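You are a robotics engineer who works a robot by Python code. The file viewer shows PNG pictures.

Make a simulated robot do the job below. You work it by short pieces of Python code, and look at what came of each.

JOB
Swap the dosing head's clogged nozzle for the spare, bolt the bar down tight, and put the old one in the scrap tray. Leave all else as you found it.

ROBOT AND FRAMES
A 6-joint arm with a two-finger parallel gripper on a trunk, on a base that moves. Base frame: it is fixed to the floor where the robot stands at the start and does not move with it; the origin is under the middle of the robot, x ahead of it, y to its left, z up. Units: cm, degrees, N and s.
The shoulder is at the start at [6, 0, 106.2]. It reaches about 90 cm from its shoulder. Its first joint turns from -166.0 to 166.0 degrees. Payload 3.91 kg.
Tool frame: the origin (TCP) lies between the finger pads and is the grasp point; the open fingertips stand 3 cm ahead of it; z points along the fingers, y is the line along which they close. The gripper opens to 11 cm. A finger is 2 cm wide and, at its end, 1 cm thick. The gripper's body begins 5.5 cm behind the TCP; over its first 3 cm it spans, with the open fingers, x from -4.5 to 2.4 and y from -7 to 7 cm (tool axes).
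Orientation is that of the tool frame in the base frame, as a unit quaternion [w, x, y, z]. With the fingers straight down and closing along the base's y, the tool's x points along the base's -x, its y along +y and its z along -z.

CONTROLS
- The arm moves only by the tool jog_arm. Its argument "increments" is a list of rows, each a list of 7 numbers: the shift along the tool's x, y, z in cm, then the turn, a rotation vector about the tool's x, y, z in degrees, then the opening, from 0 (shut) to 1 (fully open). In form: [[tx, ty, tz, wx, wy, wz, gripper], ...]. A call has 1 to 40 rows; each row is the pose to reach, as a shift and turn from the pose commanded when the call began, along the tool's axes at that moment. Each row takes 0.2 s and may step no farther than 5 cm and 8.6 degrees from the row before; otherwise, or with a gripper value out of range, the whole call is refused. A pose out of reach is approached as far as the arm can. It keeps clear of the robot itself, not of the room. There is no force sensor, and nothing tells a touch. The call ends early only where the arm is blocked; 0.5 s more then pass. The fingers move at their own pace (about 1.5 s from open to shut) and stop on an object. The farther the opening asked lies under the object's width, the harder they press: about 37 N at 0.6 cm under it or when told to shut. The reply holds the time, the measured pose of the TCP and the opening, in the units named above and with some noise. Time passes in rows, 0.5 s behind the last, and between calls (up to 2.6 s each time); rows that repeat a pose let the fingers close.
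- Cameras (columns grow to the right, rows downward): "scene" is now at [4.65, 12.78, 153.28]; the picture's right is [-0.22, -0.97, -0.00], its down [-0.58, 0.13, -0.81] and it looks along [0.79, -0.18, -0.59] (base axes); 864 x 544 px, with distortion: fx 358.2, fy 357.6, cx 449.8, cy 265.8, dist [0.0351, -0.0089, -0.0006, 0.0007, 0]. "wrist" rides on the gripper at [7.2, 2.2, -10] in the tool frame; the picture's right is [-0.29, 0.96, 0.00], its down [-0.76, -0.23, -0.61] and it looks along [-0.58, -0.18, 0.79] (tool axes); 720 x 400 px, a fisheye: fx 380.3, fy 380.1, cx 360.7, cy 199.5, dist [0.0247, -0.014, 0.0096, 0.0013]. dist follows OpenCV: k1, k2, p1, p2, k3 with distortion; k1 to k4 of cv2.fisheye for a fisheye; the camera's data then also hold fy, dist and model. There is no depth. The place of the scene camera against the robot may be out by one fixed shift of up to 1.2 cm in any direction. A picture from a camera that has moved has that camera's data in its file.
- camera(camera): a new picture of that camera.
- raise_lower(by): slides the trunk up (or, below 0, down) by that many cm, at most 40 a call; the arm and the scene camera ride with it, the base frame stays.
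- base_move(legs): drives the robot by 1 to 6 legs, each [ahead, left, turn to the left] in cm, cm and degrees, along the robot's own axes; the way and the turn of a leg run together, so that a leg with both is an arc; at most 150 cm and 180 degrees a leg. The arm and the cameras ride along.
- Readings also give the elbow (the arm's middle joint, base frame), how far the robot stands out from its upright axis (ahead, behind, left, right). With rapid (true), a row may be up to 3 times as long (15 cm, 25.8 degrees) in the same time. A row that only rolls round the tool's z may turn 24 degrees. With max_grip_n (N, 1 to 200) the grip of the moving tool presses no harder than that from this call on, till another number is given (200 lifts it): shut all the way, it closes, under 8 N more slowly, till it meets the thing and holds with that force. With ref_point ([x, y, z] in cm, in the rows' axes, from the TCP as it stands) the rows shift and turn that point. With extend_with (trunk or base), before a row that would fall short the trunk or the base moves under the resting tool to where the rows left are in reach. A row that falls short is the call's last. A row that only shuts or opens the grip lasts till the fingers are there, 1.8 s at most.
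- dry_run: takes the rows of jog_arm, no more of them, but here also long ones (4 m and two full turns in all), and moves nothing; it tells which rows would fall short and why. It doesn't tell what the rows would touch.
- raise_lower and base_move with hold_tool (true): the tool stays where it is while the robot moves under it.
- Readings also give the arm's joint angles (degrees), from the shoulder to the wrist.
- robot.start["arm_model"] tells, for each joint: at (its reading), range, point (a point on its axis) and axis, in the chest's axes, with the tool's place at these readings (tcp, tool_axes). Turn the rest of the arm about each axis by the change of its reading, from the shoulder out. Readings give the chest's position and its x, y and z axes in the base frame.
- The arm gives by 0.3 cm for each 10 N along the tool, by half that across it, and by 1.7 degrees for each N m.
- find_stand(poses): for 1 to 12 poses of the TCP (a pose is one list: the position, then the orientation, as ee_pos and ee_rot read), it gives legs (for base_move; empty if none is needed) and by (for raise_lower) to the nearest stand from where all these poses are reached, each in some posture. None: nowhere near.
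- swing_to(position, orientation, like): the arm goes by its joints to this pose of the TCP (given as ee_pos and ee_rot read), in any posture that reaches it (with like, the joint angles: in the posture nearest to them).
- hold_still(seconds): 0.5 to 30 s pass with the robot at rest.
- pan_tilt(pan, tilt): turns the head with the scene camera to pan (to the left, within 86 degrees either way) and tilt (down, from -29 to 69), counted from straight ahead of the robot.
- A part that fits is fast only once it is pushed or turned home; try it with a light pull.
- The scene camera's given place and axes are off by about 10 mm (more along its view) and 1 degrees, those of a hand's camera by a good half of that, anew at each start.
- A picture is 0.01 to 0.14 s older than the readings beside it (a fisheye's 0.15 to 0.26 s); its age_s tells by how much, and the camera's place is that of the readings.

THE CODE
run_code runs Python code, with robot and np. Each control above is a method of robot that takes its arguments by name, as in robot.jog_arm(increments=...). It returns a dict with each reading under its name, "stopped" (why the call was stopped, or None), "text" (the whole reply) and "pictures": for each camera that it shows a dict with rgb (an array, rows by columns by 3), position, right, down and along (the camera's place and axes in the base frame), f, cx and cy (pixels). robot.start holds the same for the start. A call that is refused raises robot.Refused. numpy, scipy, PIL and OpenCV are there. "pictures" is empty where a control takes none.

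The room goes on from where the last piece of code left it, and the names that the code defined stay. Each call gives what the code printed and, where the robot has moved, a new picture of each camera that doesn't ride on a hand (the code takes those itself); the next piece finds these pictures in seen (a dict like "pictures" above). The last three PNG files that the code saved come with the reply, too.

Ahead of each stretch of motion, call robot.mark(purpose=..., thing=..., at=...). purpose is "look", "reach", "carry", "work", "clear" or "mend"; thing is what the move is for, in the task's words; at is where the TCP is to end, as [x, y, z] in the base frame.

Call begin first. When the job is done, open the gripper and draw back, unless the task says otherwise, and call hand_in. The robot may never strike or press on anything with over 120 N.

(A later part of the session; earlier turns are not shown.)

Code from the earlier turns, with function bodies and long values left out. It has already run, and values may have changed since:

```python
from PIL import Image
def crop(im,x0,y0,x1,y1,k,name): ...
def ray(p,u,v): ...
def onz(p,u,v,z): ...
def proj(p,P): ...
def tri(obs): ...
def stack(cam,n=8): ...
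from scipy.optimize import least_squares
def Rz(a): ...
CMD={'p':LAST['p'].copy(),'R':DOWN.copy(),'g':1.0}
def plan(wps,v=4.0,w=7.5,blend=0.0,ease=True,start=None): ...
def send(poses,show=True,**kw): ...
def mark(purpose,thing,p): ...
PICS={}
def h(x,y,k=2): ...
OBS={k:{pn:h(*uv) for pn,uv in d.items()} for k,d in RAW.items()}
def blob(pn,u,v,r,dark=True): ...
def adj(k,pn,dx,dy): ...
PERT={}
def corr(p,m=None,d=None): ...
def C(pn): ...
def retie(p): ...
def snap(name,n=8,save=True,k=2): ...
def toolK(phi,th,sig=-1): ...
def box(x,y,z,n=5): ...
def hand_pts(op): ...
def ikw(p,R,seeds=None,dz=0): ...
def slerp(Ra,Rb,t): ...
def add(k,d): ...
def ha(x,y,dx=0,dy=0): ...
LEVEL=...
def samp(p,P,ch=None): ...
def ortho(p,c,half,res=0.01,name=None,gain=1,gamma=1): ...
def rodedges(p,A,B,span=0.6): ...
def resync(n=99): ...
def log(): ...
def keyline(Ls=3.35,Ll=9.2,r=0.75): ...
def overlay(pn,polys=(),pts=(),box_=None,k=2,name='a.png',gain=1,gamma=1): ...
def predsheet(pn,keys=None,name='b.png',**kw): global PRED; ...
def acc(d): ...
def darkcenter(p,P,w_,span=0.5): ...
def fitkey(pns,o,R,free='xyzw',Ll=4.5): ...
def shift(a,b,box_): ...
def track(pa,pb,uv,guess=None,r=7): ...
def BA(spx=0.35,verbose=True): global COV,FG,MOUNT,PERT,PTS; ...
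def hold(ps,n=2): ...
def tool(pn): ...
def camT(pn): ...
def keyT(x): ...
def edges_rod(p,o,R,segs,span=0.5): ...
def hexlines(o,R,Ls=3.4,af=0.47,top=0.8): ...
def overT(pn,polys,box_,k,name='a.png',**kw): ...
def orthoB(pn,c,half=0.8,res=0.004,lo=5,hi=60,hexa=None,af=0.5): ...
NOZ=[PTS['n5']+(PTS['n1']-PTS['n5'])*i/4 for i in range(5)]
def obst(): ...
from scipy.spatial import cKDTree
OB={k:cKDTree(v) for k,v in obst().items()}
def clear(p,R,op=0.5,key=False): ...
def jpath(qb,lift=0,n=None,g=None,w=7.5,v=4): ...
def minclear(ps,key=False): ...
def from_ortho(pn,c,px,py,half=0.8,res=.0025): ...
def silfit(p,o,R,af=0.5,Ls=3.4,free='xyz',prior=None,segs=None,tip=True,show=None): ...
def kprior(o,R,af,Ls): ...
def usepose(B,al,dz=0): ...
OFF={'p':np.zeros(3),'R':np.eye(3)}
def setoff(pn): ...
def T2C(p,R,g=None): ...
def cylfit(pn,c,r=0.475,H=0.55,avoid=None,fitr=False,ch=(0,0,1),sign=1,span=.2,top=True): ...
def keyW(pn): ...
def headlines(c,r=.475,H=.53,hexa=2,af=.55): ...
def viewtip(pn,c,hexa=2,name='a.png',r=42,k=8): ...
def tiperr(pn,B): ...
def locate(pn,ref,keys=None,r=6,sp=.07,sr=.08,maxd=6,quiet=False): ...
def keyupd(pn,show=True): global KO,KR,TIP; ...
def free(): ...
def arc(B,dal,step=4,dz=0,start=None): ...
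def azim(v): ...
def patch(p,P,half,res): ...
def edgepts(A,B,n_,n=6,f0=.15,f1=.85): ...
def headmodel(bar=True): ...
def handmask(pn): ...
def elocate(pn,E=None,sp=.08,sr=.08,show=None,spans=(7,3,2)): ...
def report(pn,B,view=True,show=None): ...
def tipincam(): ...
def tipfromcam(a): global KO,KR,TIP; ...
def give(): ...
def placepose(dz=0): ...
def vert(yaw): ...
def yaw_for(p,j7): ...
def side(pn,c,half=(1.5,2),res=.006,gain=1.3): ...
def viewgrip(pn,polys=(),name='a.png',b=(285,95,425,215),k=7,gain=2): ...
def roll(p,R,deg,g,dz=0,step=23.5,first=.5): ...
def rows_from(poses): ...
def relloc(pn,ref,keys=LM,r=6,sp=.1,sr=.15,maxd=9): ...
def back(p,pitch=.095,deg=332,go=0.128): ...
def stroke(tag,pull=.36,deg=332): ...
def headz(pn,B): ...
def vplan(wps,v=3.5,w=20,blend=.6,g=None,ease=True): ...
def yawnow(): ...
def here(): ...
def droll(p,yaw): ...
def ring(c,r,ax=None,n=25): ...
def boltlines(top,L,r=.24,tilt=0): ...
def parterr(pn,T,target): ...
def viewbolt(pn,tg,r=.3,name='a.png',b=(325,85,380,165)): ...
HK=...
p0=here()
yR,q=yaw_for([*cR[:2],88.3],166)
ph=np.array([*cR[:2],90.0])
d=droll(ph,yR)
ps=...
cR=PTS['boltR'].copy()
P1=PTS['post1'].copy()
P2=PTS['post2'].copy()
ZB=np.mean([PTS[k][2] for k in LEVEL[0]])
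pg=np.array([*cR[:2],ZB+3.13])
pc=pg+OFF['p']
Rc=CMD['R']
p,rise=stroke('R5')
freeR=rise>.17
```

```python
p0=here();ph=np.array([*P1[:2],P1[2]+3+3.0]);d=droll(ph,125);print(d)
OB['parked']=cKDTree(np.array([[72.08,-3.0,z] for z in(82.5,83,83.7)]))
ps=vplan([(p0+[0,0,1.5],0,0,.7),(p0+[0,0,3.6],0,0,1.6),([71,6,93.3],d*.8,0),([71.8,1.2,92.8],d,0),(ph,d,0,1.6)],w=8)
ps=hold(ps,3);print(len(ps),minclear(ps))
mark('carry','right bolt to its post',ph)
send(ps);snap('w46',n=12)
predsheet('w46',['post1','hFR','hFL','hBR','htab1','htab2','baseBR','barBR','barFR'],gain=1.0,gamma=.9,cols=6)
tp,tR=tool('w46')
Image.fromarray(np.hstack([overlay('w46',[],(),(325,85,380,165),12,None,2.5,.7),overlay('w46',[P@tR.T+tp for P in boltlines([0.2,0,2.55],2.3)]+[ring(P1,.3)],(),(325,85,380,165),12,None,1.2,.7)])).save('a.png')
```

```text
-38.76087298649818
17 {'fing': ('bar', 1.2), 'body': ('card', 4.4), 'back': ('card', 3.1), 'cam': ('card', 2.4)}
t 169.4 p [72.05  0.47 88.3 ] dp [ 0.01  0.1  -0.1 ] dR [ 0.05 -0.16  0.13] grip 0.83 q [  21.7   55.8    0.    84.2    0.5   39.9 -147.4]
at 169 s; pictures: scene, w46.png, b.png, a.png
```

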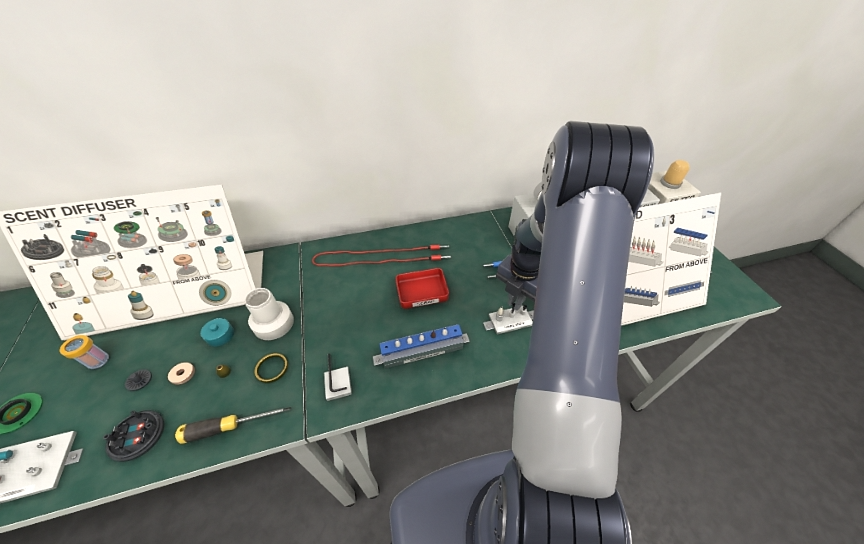

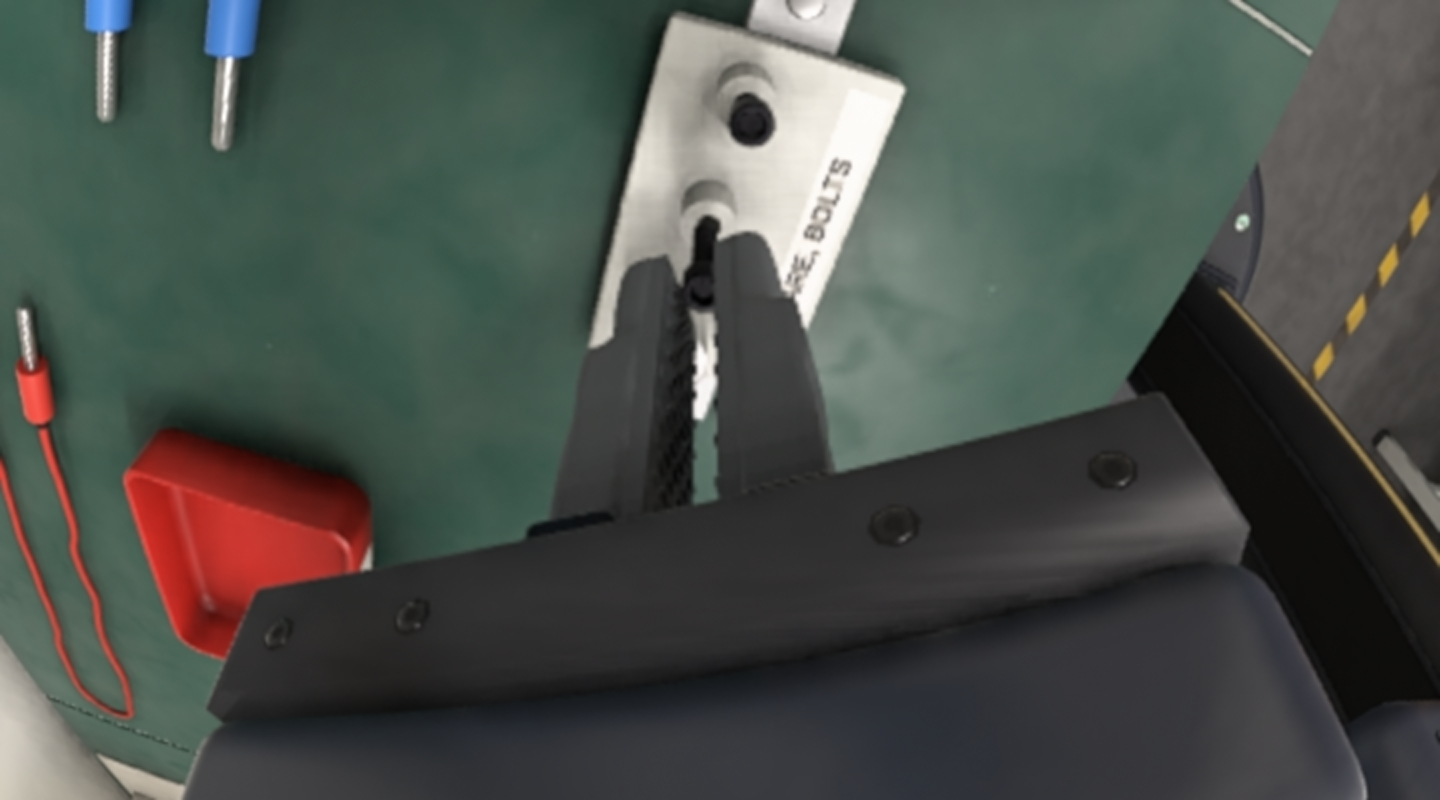

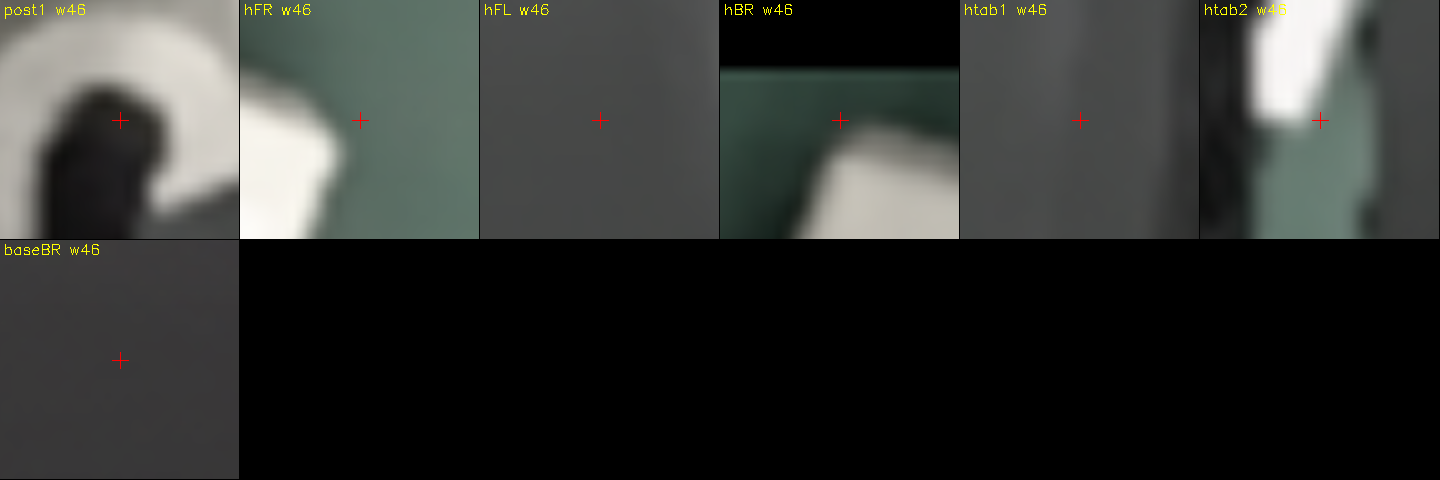

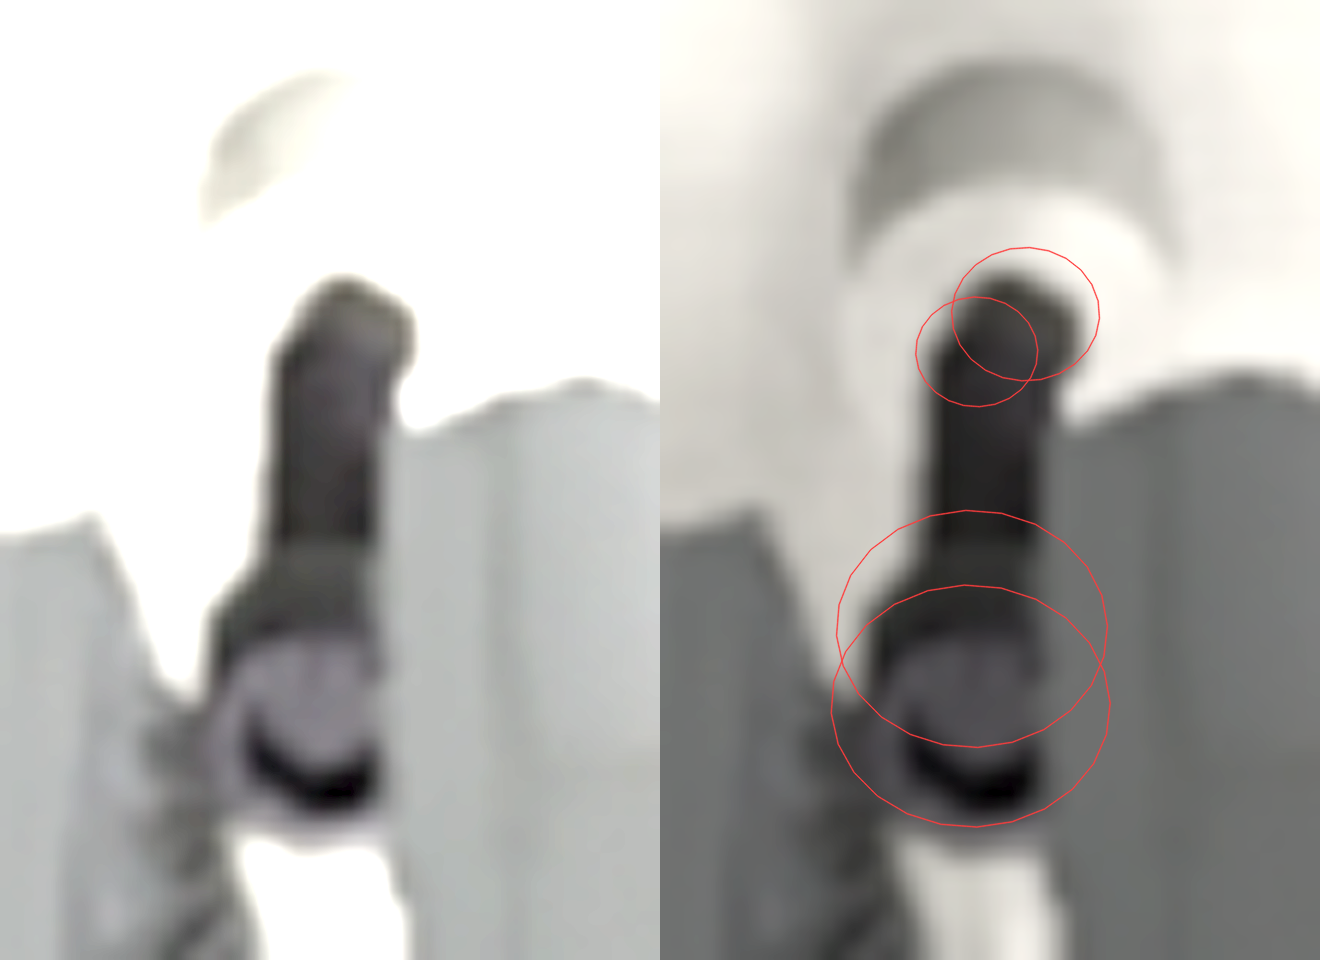

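```python
def pnp(pn,d,sp=.08,sr=.08):
    X=np.array([PTS[k] for k in d]);UV=np.array([np.array(PRED[k][1:])+np.array(v)/10 for k,v in d.items()])
    o=least_squares(lambda x:np.r_[((proj(corr(PICS[pn],None,x),X)-UV)/.35).ravel(),x[:3]/sp,x[3:]/sr],np.zeros(6));PERT[pn]=o.x;print(pn,o.x.round(3),(o.fun[:-6]*.35).round(1))
pnp('w46',{'post1':(-11,18),'hFR':(-10,22),'hBR':(-3,24),'htab2':(-18,8)})
BT=np.array([0.08,0.03,5.45]);e=parterr('w46',BT,P1)
HK2=['hFR','hBR']+[onz(C('w46'),*h(*uv),z) for uv,z in(((835,180),81),((805,250),81),((850,92),81),((1310,52),80.06),((108,120),80.3),((222,148),80.3))]
p1=CMD['p']-e+[0,0,.12]
send(hold(plan([(p1+[0,0,.2],None,0),(p1,None,0)],v=.35,blend=.3),2));snap('w47',n=12,save=False);print(relloc('w47','w46',HK2))
e=parterr('w47',BT,P1);viewbolt('w47',P1)
```

```text
w46 [-0.011 -0.123  0.032  0.002  0.007  0.136] [ 0.1  0.  -0.2 -0.  -0.4 -0.2  0.8  0.2]
w46 tip-target [ 0.108 -0.084  0.567] true-cmd [ 0.003 -0.022 -0.063]
t 170.5 p [71.94  0.34 88.11] dp [ 0.01 -0.11  0.16] dR [ 0.05 -0.16  0.13] grip 0.83 q [  21.7   56.3    0.    84.2    0.5   39.3 -147.5]
(6, 0.03614892133666814)
w47 tip-target [ 0.09  -0.022  0.186] true-cmd [ 0.095 -0.046  0.004]
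at 171 s; pictures: scene, a.png
```

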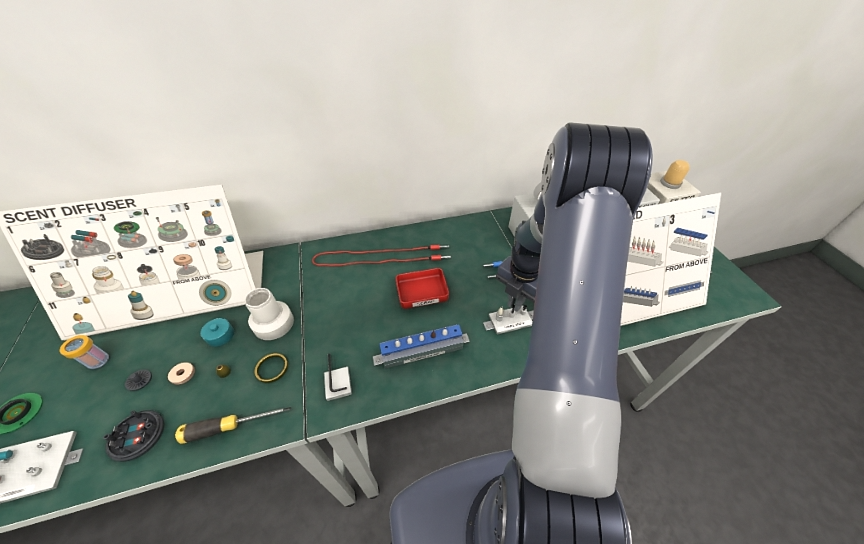

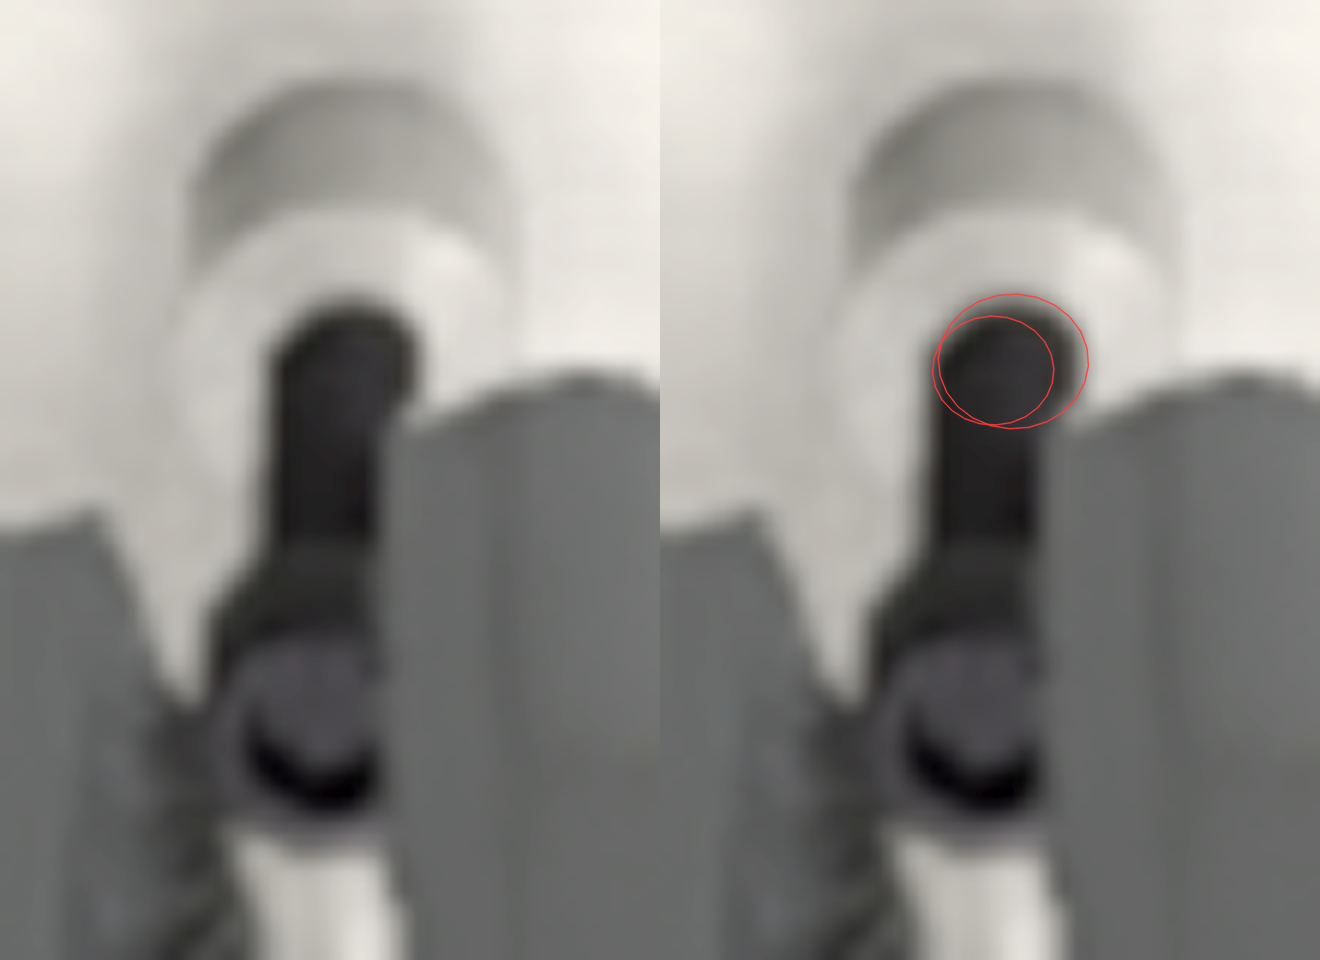

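```python
p1=CMD['p']-[e[0]*.85,e[1]*.5,0];R=CMD['R']
send(hold([(p1,R,0),(p1-[0,0,.1],R,0),(p1-[0,0,.25],R,0),(p1-[0,0,.42],R,0),(p1-[0,0,.55],R,0)],1));snap('w48',n=12,save=False);print(relloc('w48','w46',HK2))
e=parterr('w48',BT,P1);viewbolt('w48',P1)
```

```text
t 171.8 p [71.85  0.4  87.44] dp [-0.   -0.06  0.04] dR [ 0.05 -0.16  0.13] grip 0.84 q [  21.8   56.9    0.    84.4    0.6   38.6 -147.6]
(6, 0.07209462376258458)
w48 tip-target [-0.06  -0.09  -0.244] true-cmd [ 0.018 -0.123  0.123]
at 172 s; pictures: scene, a.png
```

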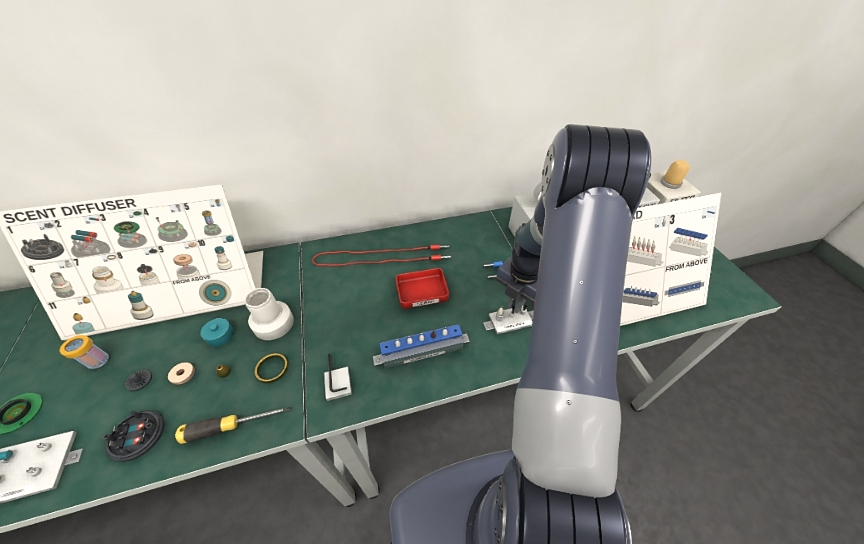

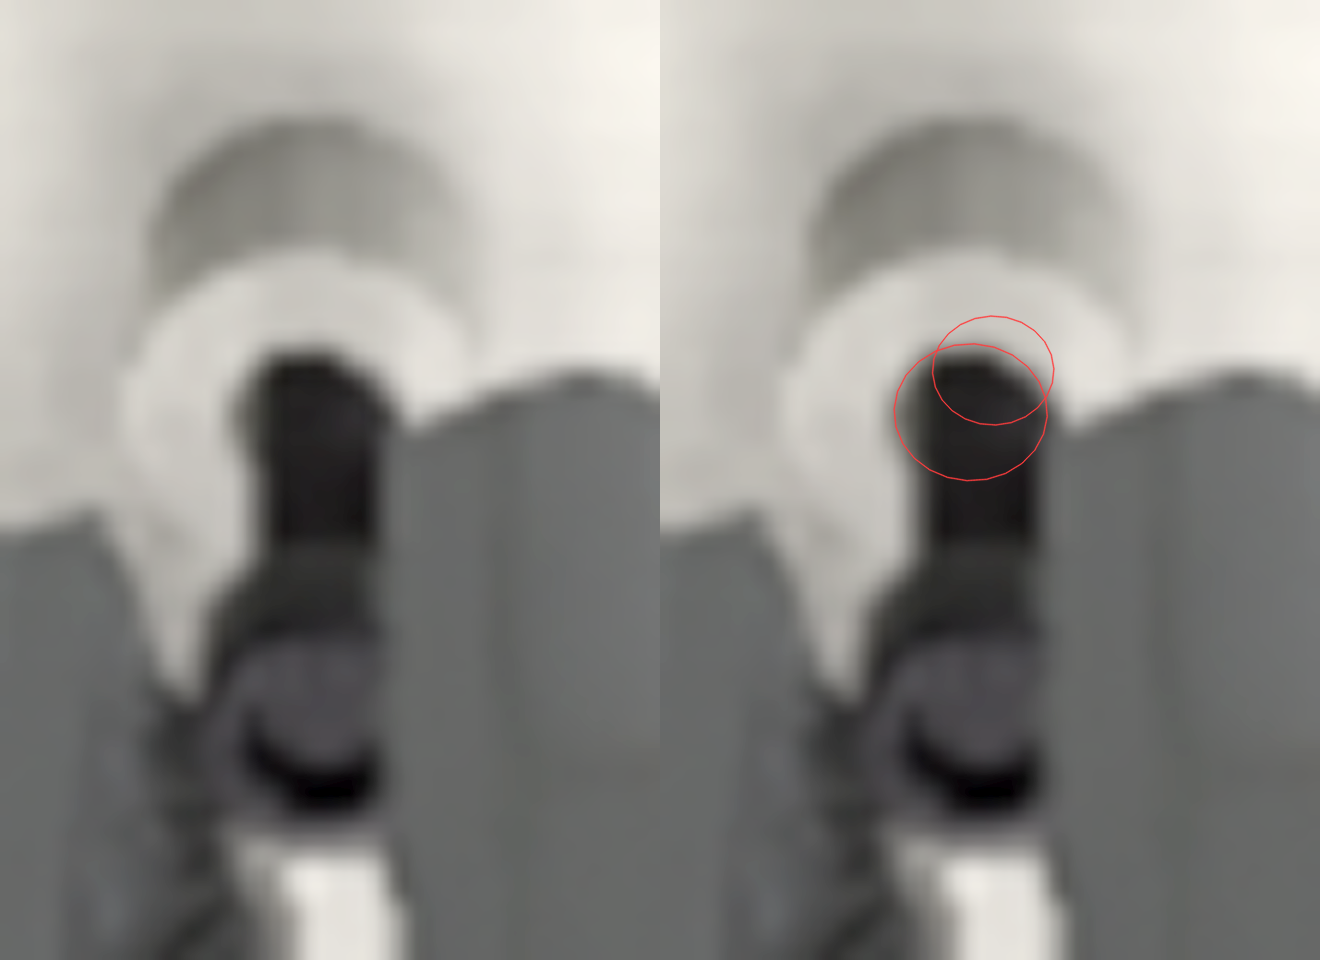

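```python
def onvert(p,u,v,xy):
    o,d=ray(p,u,v);t=((np.array(xy[:2])-o[:2])@d[:2])/(d[:2]@d[:2]);return o+t*d
print('bar bottom',onvert(C('w8'),362/3.5-.4,457/3.5-.4,PTS['barFL']),onvert(C('w11'),*h(191,99),PTS['barBL']),PTS['barFL'])
p1=CMD['p']+[.04,.06,-1.0];R=CMD['R']
send(plan([(CMD['p']+[.04,.06,-.2],R,0),(p1,R,0)],v=.35)+[(p1,R,0)])
p0=here();mark('clear','right bolt in its post',p0+[0,0,5])
send([(p1,R,0.14),(p1,R,0.14)],show=False);snap('w49',n=8,save=False);relloc('w49','w46',HK2)
overlay('w49',[ring(P1,.3)],(),(315,85,390,165),12,'b.png',1.6,.7)
BARC=np.mean([PTS[k] for k in LEVEL[0]],0);print(BARC)
ph=np.array([*BARC[:2],91.2]);d=droll(ph,92.0);print(d)
ps=hold(vplan([(p0+[0,0,1.5],0,.14,1),(p0+[0,0,5.8],0,.14,2.5),([69,20,92.6],d,.36),(ph,d,.36,2.5)],w=8),2)
print(len(ps),minclear(ps))
mark('reach','bar',ph)
send(ps);snap('w50',n=12)
predsheet('w50',['barBR','barFR','baseBR','baseFR','barBL','barFL','baseBL','baseFL','n1','n2','n3','n5','tabL1','tabL2','blkBR'],gain=1.2,gamma=.8,cols=6,name='c.png')
```

```text
bar bottom [66.43772021 34.21040069 84.37796927] [69.26360441 34.32213929 84.39838256] [66.484202   34.24091257 85.09364845]
t 173.1 p [71.75  0.44 86.73] dp [-0.14 -0.08  0.33] dR [-0.07 -0.15  0.13] grip 0.84 q [  21.7   58.     0.    84.     0.5   37.8 -147.4]
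[68.23261432 24.81991008 85.09895715]
-33.000305781704455
15 {'fing': ('spare', 1.6), 'body': ('card', 4.5), 'back': ('card', 3.2), 'cam': ('card', 2.2)}
t 177.6 p [68.38 24.64 91.22] dp [ 0.1  -0.18 -0.06] dR [-0.27  0.24  0.14] grip 3.95 q [ -9.3  46.3   0.   98.6  -0.1  35.2 -83. ]
at 178 s; pictures: scene, b.png, w50.png, c.png
```

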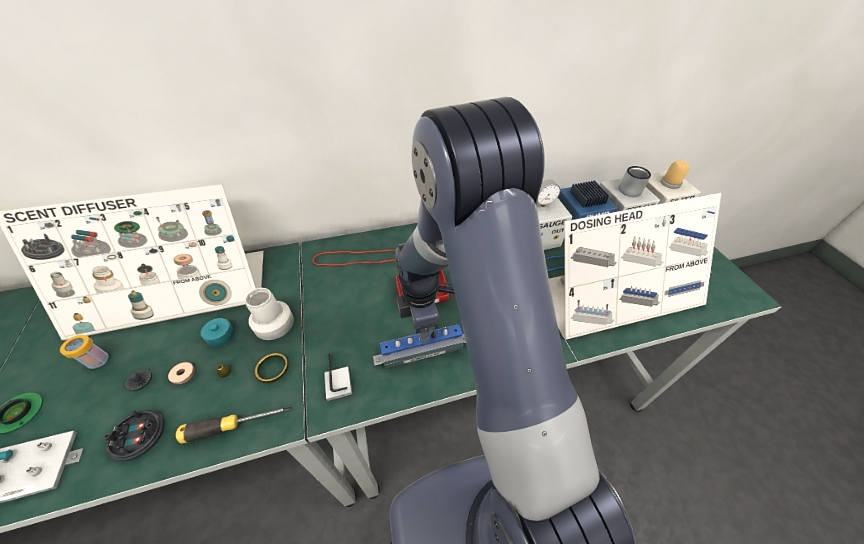

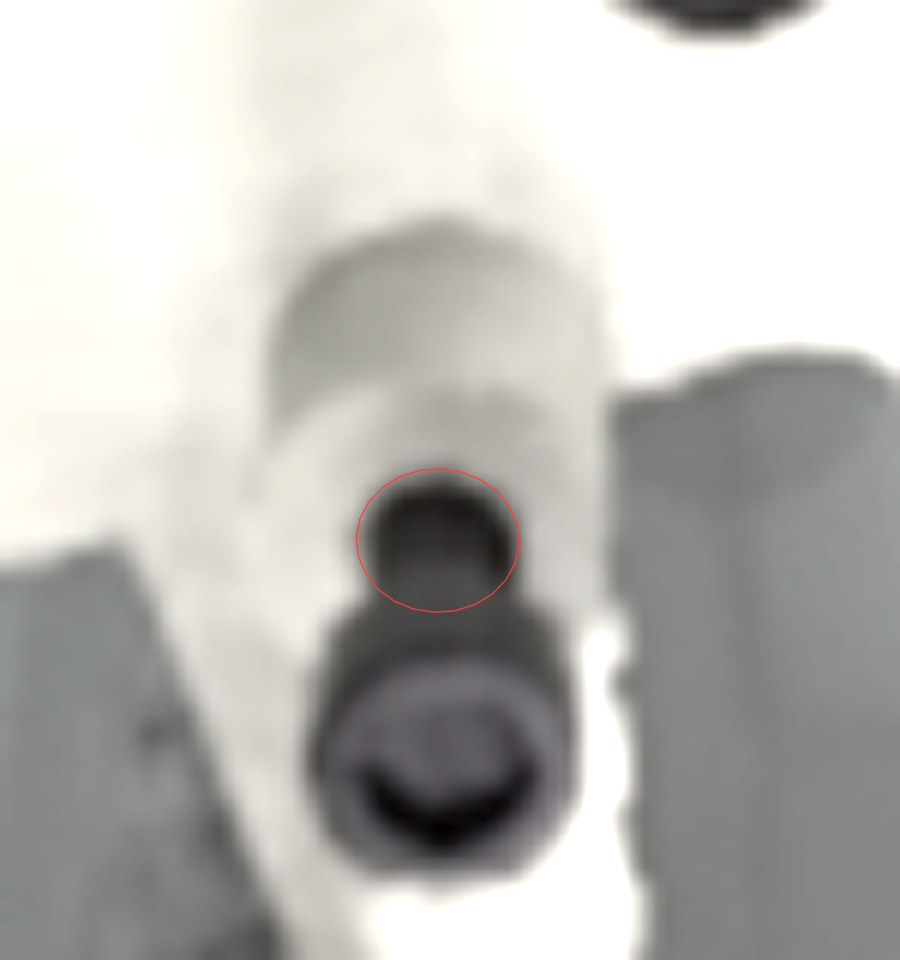

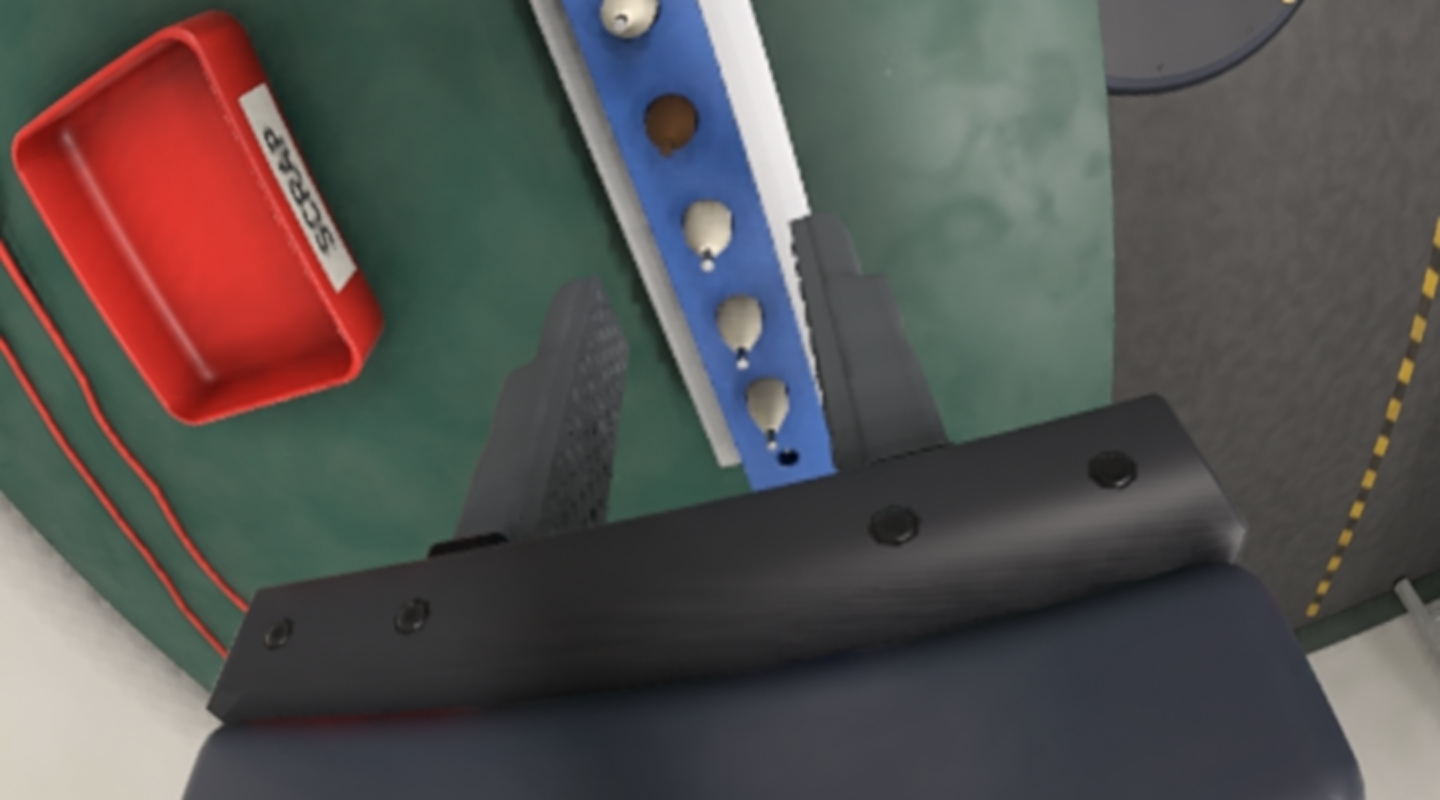

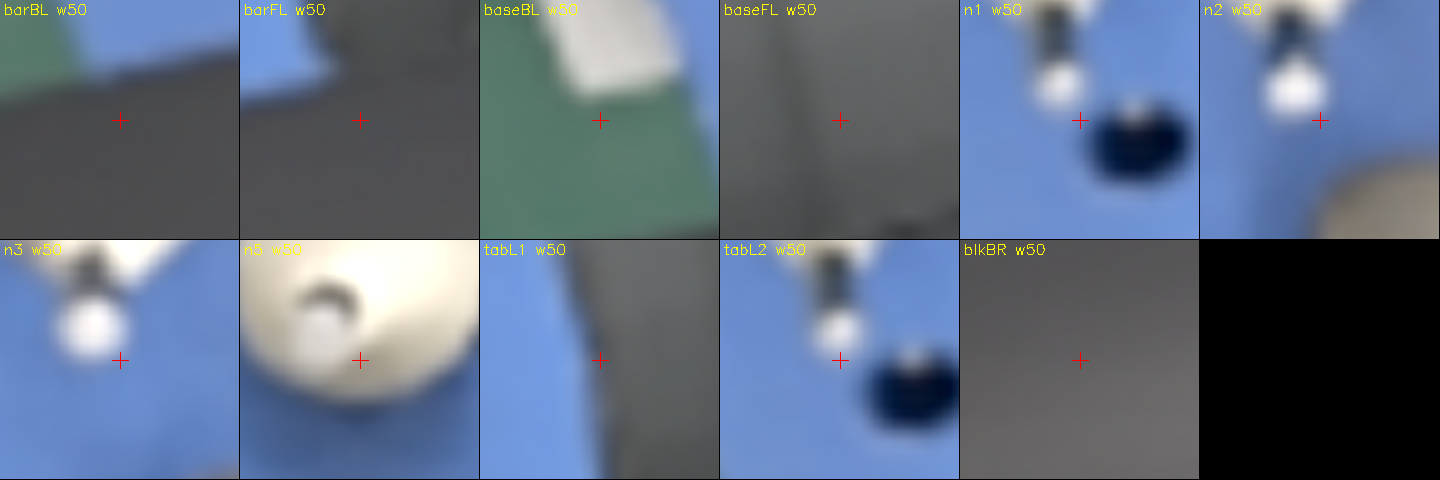

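```python
pnp('w50',{'baseBL':(-24,-21),'n1':(-20,-35),'n2':(-25,-30),'n3':(-28,-32),'n5':(-35,-25)})
tp,tR=tool('w50');print('true-cmd',(tp-CMD['p']).round(3),azim(-tR[:,0]),azim(PTS['barFL']+PTS['barBL']-PTS['barFR']-PTS['barBR']))
OFF['p']=(CMD['p']-tp)*0.7+np.array([0,0,-.03])
pg=np.array([*BARC[:2],87.46]);pc=pg+OFF['p'];Rc=CMD['R']
mark('reach','bar',pg)
send(plan([(pc,Rc,0.33)],v=1.0)+[(pc,Rc,0.33),(pc,Rc,0.0)]);snap('w51',n=8)
```

```text
w50 [-0.097  0.119  0.127  0.032  0.042 -0.037] [ 0.5 -0.2 -0.4  0.6 -0.2 -0.1 -0.1  0.   0.3 -0.2]
true-cmd [ 0.001 -0.057  0.067] 92.10671244420317 92.20169909137068
t 179.6 p [68.24 24.81 87.28] dp [ 0.01 -0.05 -0.1 ] dR [-0.12  0.31  0.25] grip 2.77 q [ -9.4  52.    0.   97.7   0.2  30.4 -83.3]
at 180 s; pictures: scene, w51.png
```

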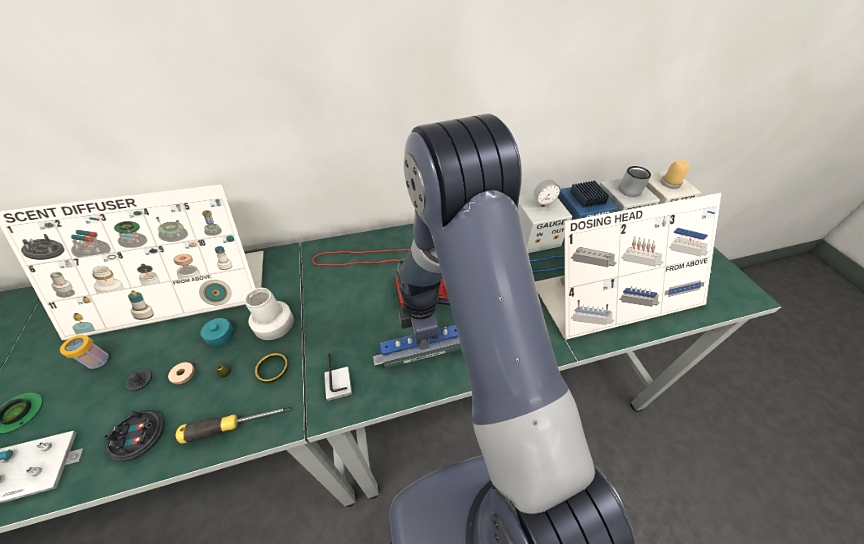

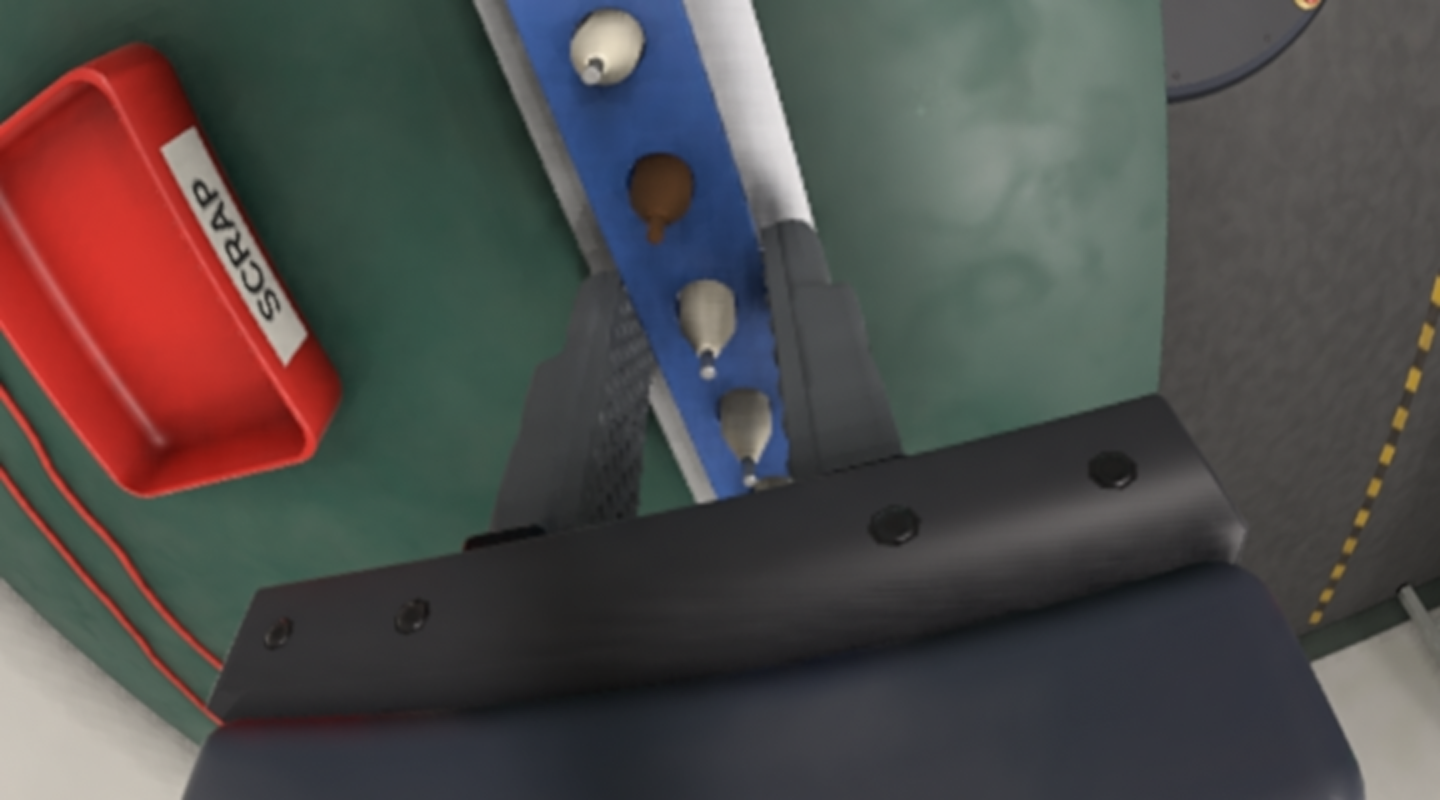

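```python
CG=CMD['p'].copy()
mark('carry','bar off the nozzles',here()+[0,0,4])
send(hold(plan([(CG+[0,0,1.8],None,0)],v=.35),1));snap('w52',n=8,save=False)
overlay('w52',[],[PTS[k] for k in('n1','n2','n3','n5')]+[NOZ[1]],(220,0,460,260),4,'a.png');
crop(stack('scene',4)['rgb'],365,305,485,375,10,'b.png')
```

```text
t 181.6 p [68.28 24.77 89.08] dp [ 0.05 -0.09 -0.1 ] dR [-0.19  0.45  0.25] grip 2.77 q [ -9.4  49.4   0.   98.1   0.2  32.6 -83.2]
at 182 s; pictures: scene, a.png, b.png
```

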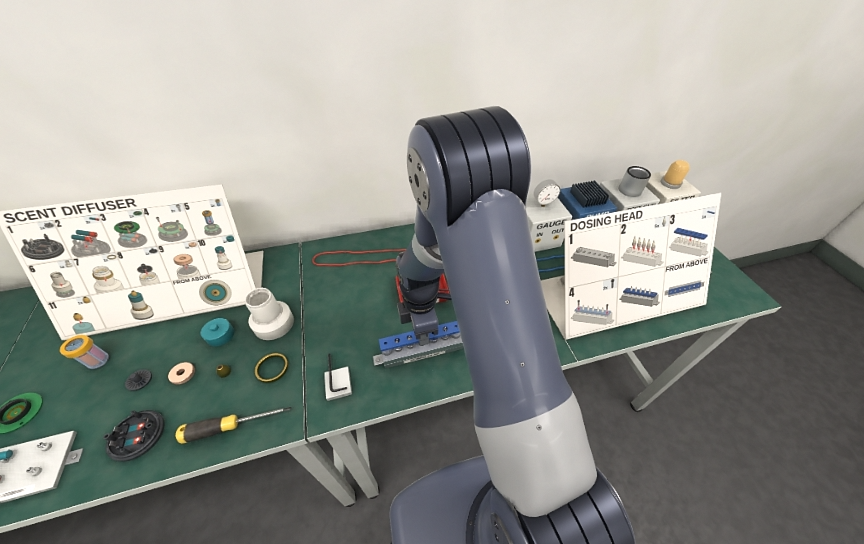

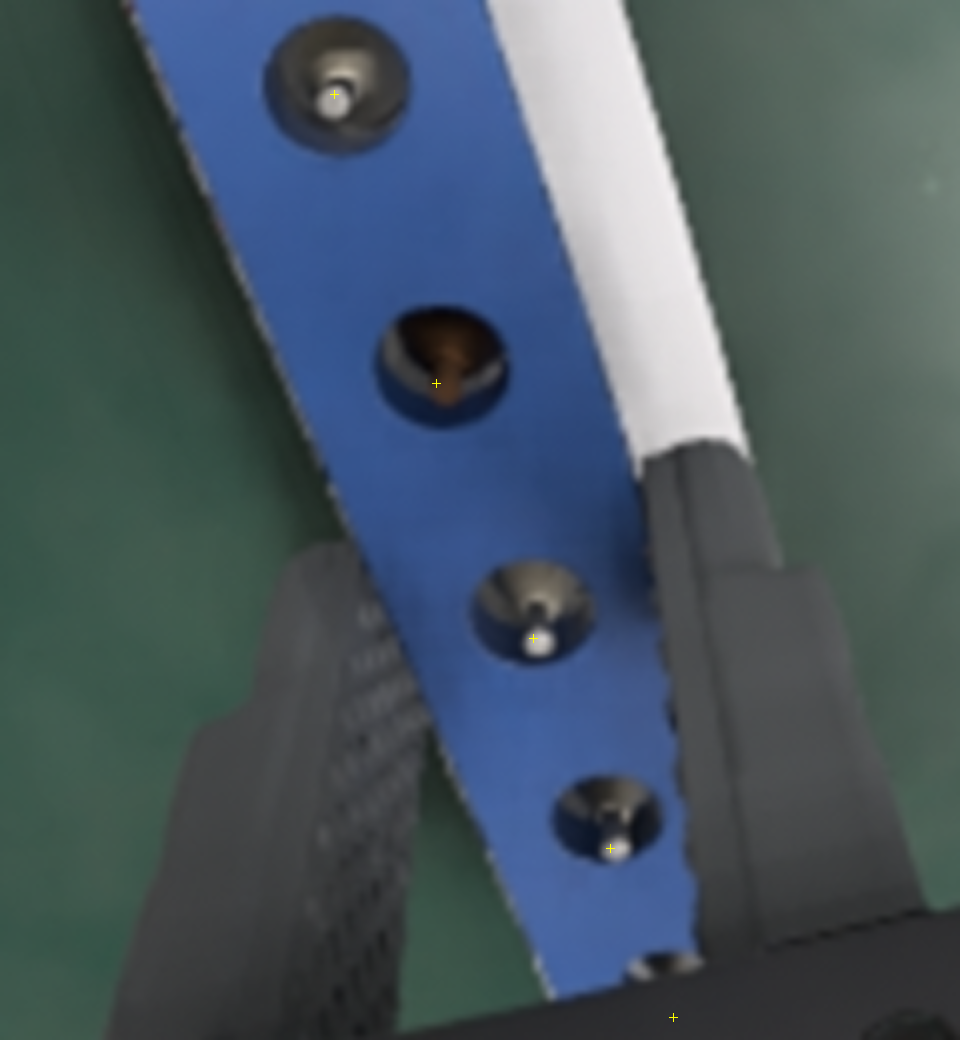

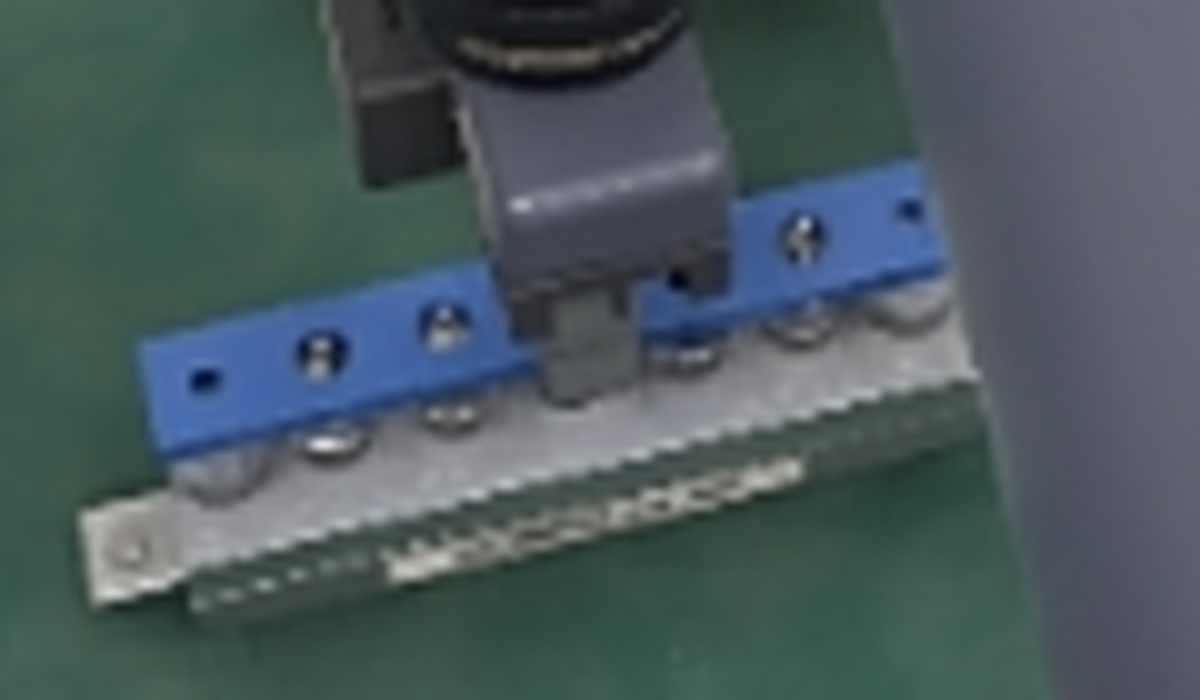

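```python
print('edge',onz(C('w50'),*h(1112,250),80.06),onz(C('w50'),*h(1102,40),80.06))
ZT=80.06;drop=84.39-ZT
CP=CG+[-7.6,-0.28,-drop+0.03]
ps=plan([(CG+[0,0,4.3],None,0,1.2),(CP+[0.6,0,drop+4.2],None,0,3),(CP+[0,0,1.0],None,0,2.5),(CP+[0,0,.25],None,0,.6),(CP,None,0,.25)],blend=.45)
print([p.round(1).tolist() for p,_,_ in ps])
mark('carry','bar onto the bench',CP)
send(hold(ps,1));snap('w53',n=8)
```

```text
edge [55.1447353  31.25012259 80.06      ] [55.35804831 23.60249478 80.06      ]
[[68.2, 24.9, 89.5], [68.2, 24.9, 90.3], [68.1, 24.9, 91.4], [65.8, 24.8, 91.7], [62.9, 24.6, 91.6], [61.2, 24.6, 90.5], [61.0, 24.6, 88.1], [60.8, 24.6, 85.7], [60.6, 24.6, 83.9], [60.6, 24.6, 83.4], [60.6, 24.6, 83.1], [60.6, 24.6, 83.1]]
t 184.3 p [60.66 24.52 83.03] dp [ 0.03 -0.06 -0.05] dR [-0.12  0.31  0.25] grip 2.77 q [-11.   55.3   0.  110.3   0.6  14.6 -81.9]
at 184 s; pictures: scene, w53.png
```

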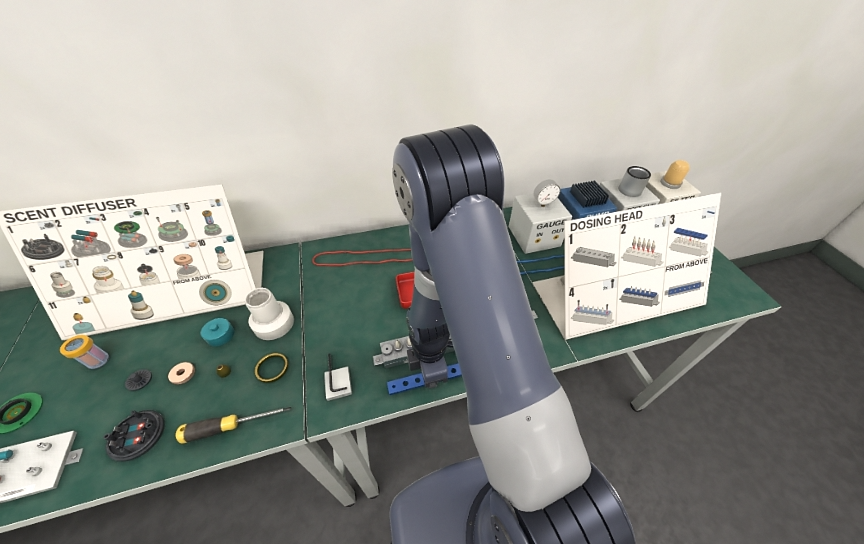

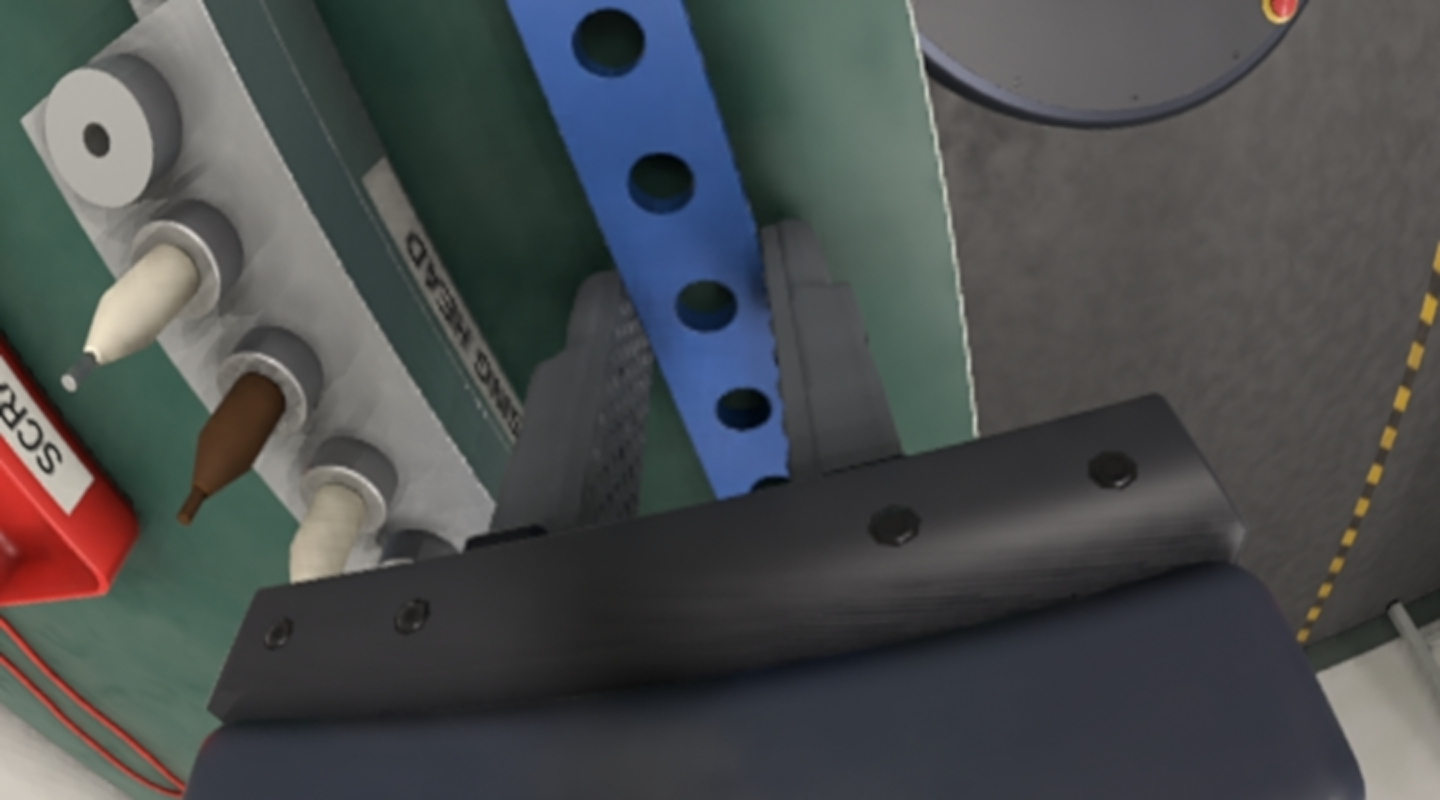

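```python
N4=(PTS['n5']+PTS['n3'])/2;print(N4)
p0=here();mark('clear','bar on the bench',p0+[0,0,8])
send([(CMD['p'],CMD['R'],0.32),(CMD['p'],CMD['R'],0.32)],show=False);snap('w54',n=8,save=False)
OB.pop('bar');OB['bar']=cKDTree(np.array([60.63,24.54,80.77])+box((-1.4,1.4),(-9.5,9.5),(-.7,0),14)@Rz(2.2).T)
ph=np.array([*N4[:2],90.6])
ps=hold(vplan([(p0+[0,0,1.2],0,.32,1.2),(p0+[0,0,8.4],0,.3,3.5),(ph+[-.5,0,1.0],0,.2),(ph,0,.2,1.2)],blend=.5),2);print(len(ps),minclear(ps))
mark('reach','clogged nozzle',ph)
send(ps);snap('w55',n=12)
predsheet('w55',['baseBR','baseFR','baseBL','baseFL','n1','n2','n3','n5','tabL1','tabL2'],gain=1.0,gamma=.9,cols=6,name='c.png')
```

```text
[68.33270496 22.01239574 87.40293577]
11 {'fing': ('table', 0.3), 'body': ('noz', 1.7), 'back': ('noz', 4.6), 'cam': ('noz', 8.9)}
t 187.6 p [68.47 22.1  90.53] dp [0.13 0.05 0.01] dR [-0.27  0.24  0.14] grip 2.21 q [ -5.7  47.2   0.   99.   -0.1  33.9 -86.7]
at 188 s; pictures: scene, w55.png, c.png
```

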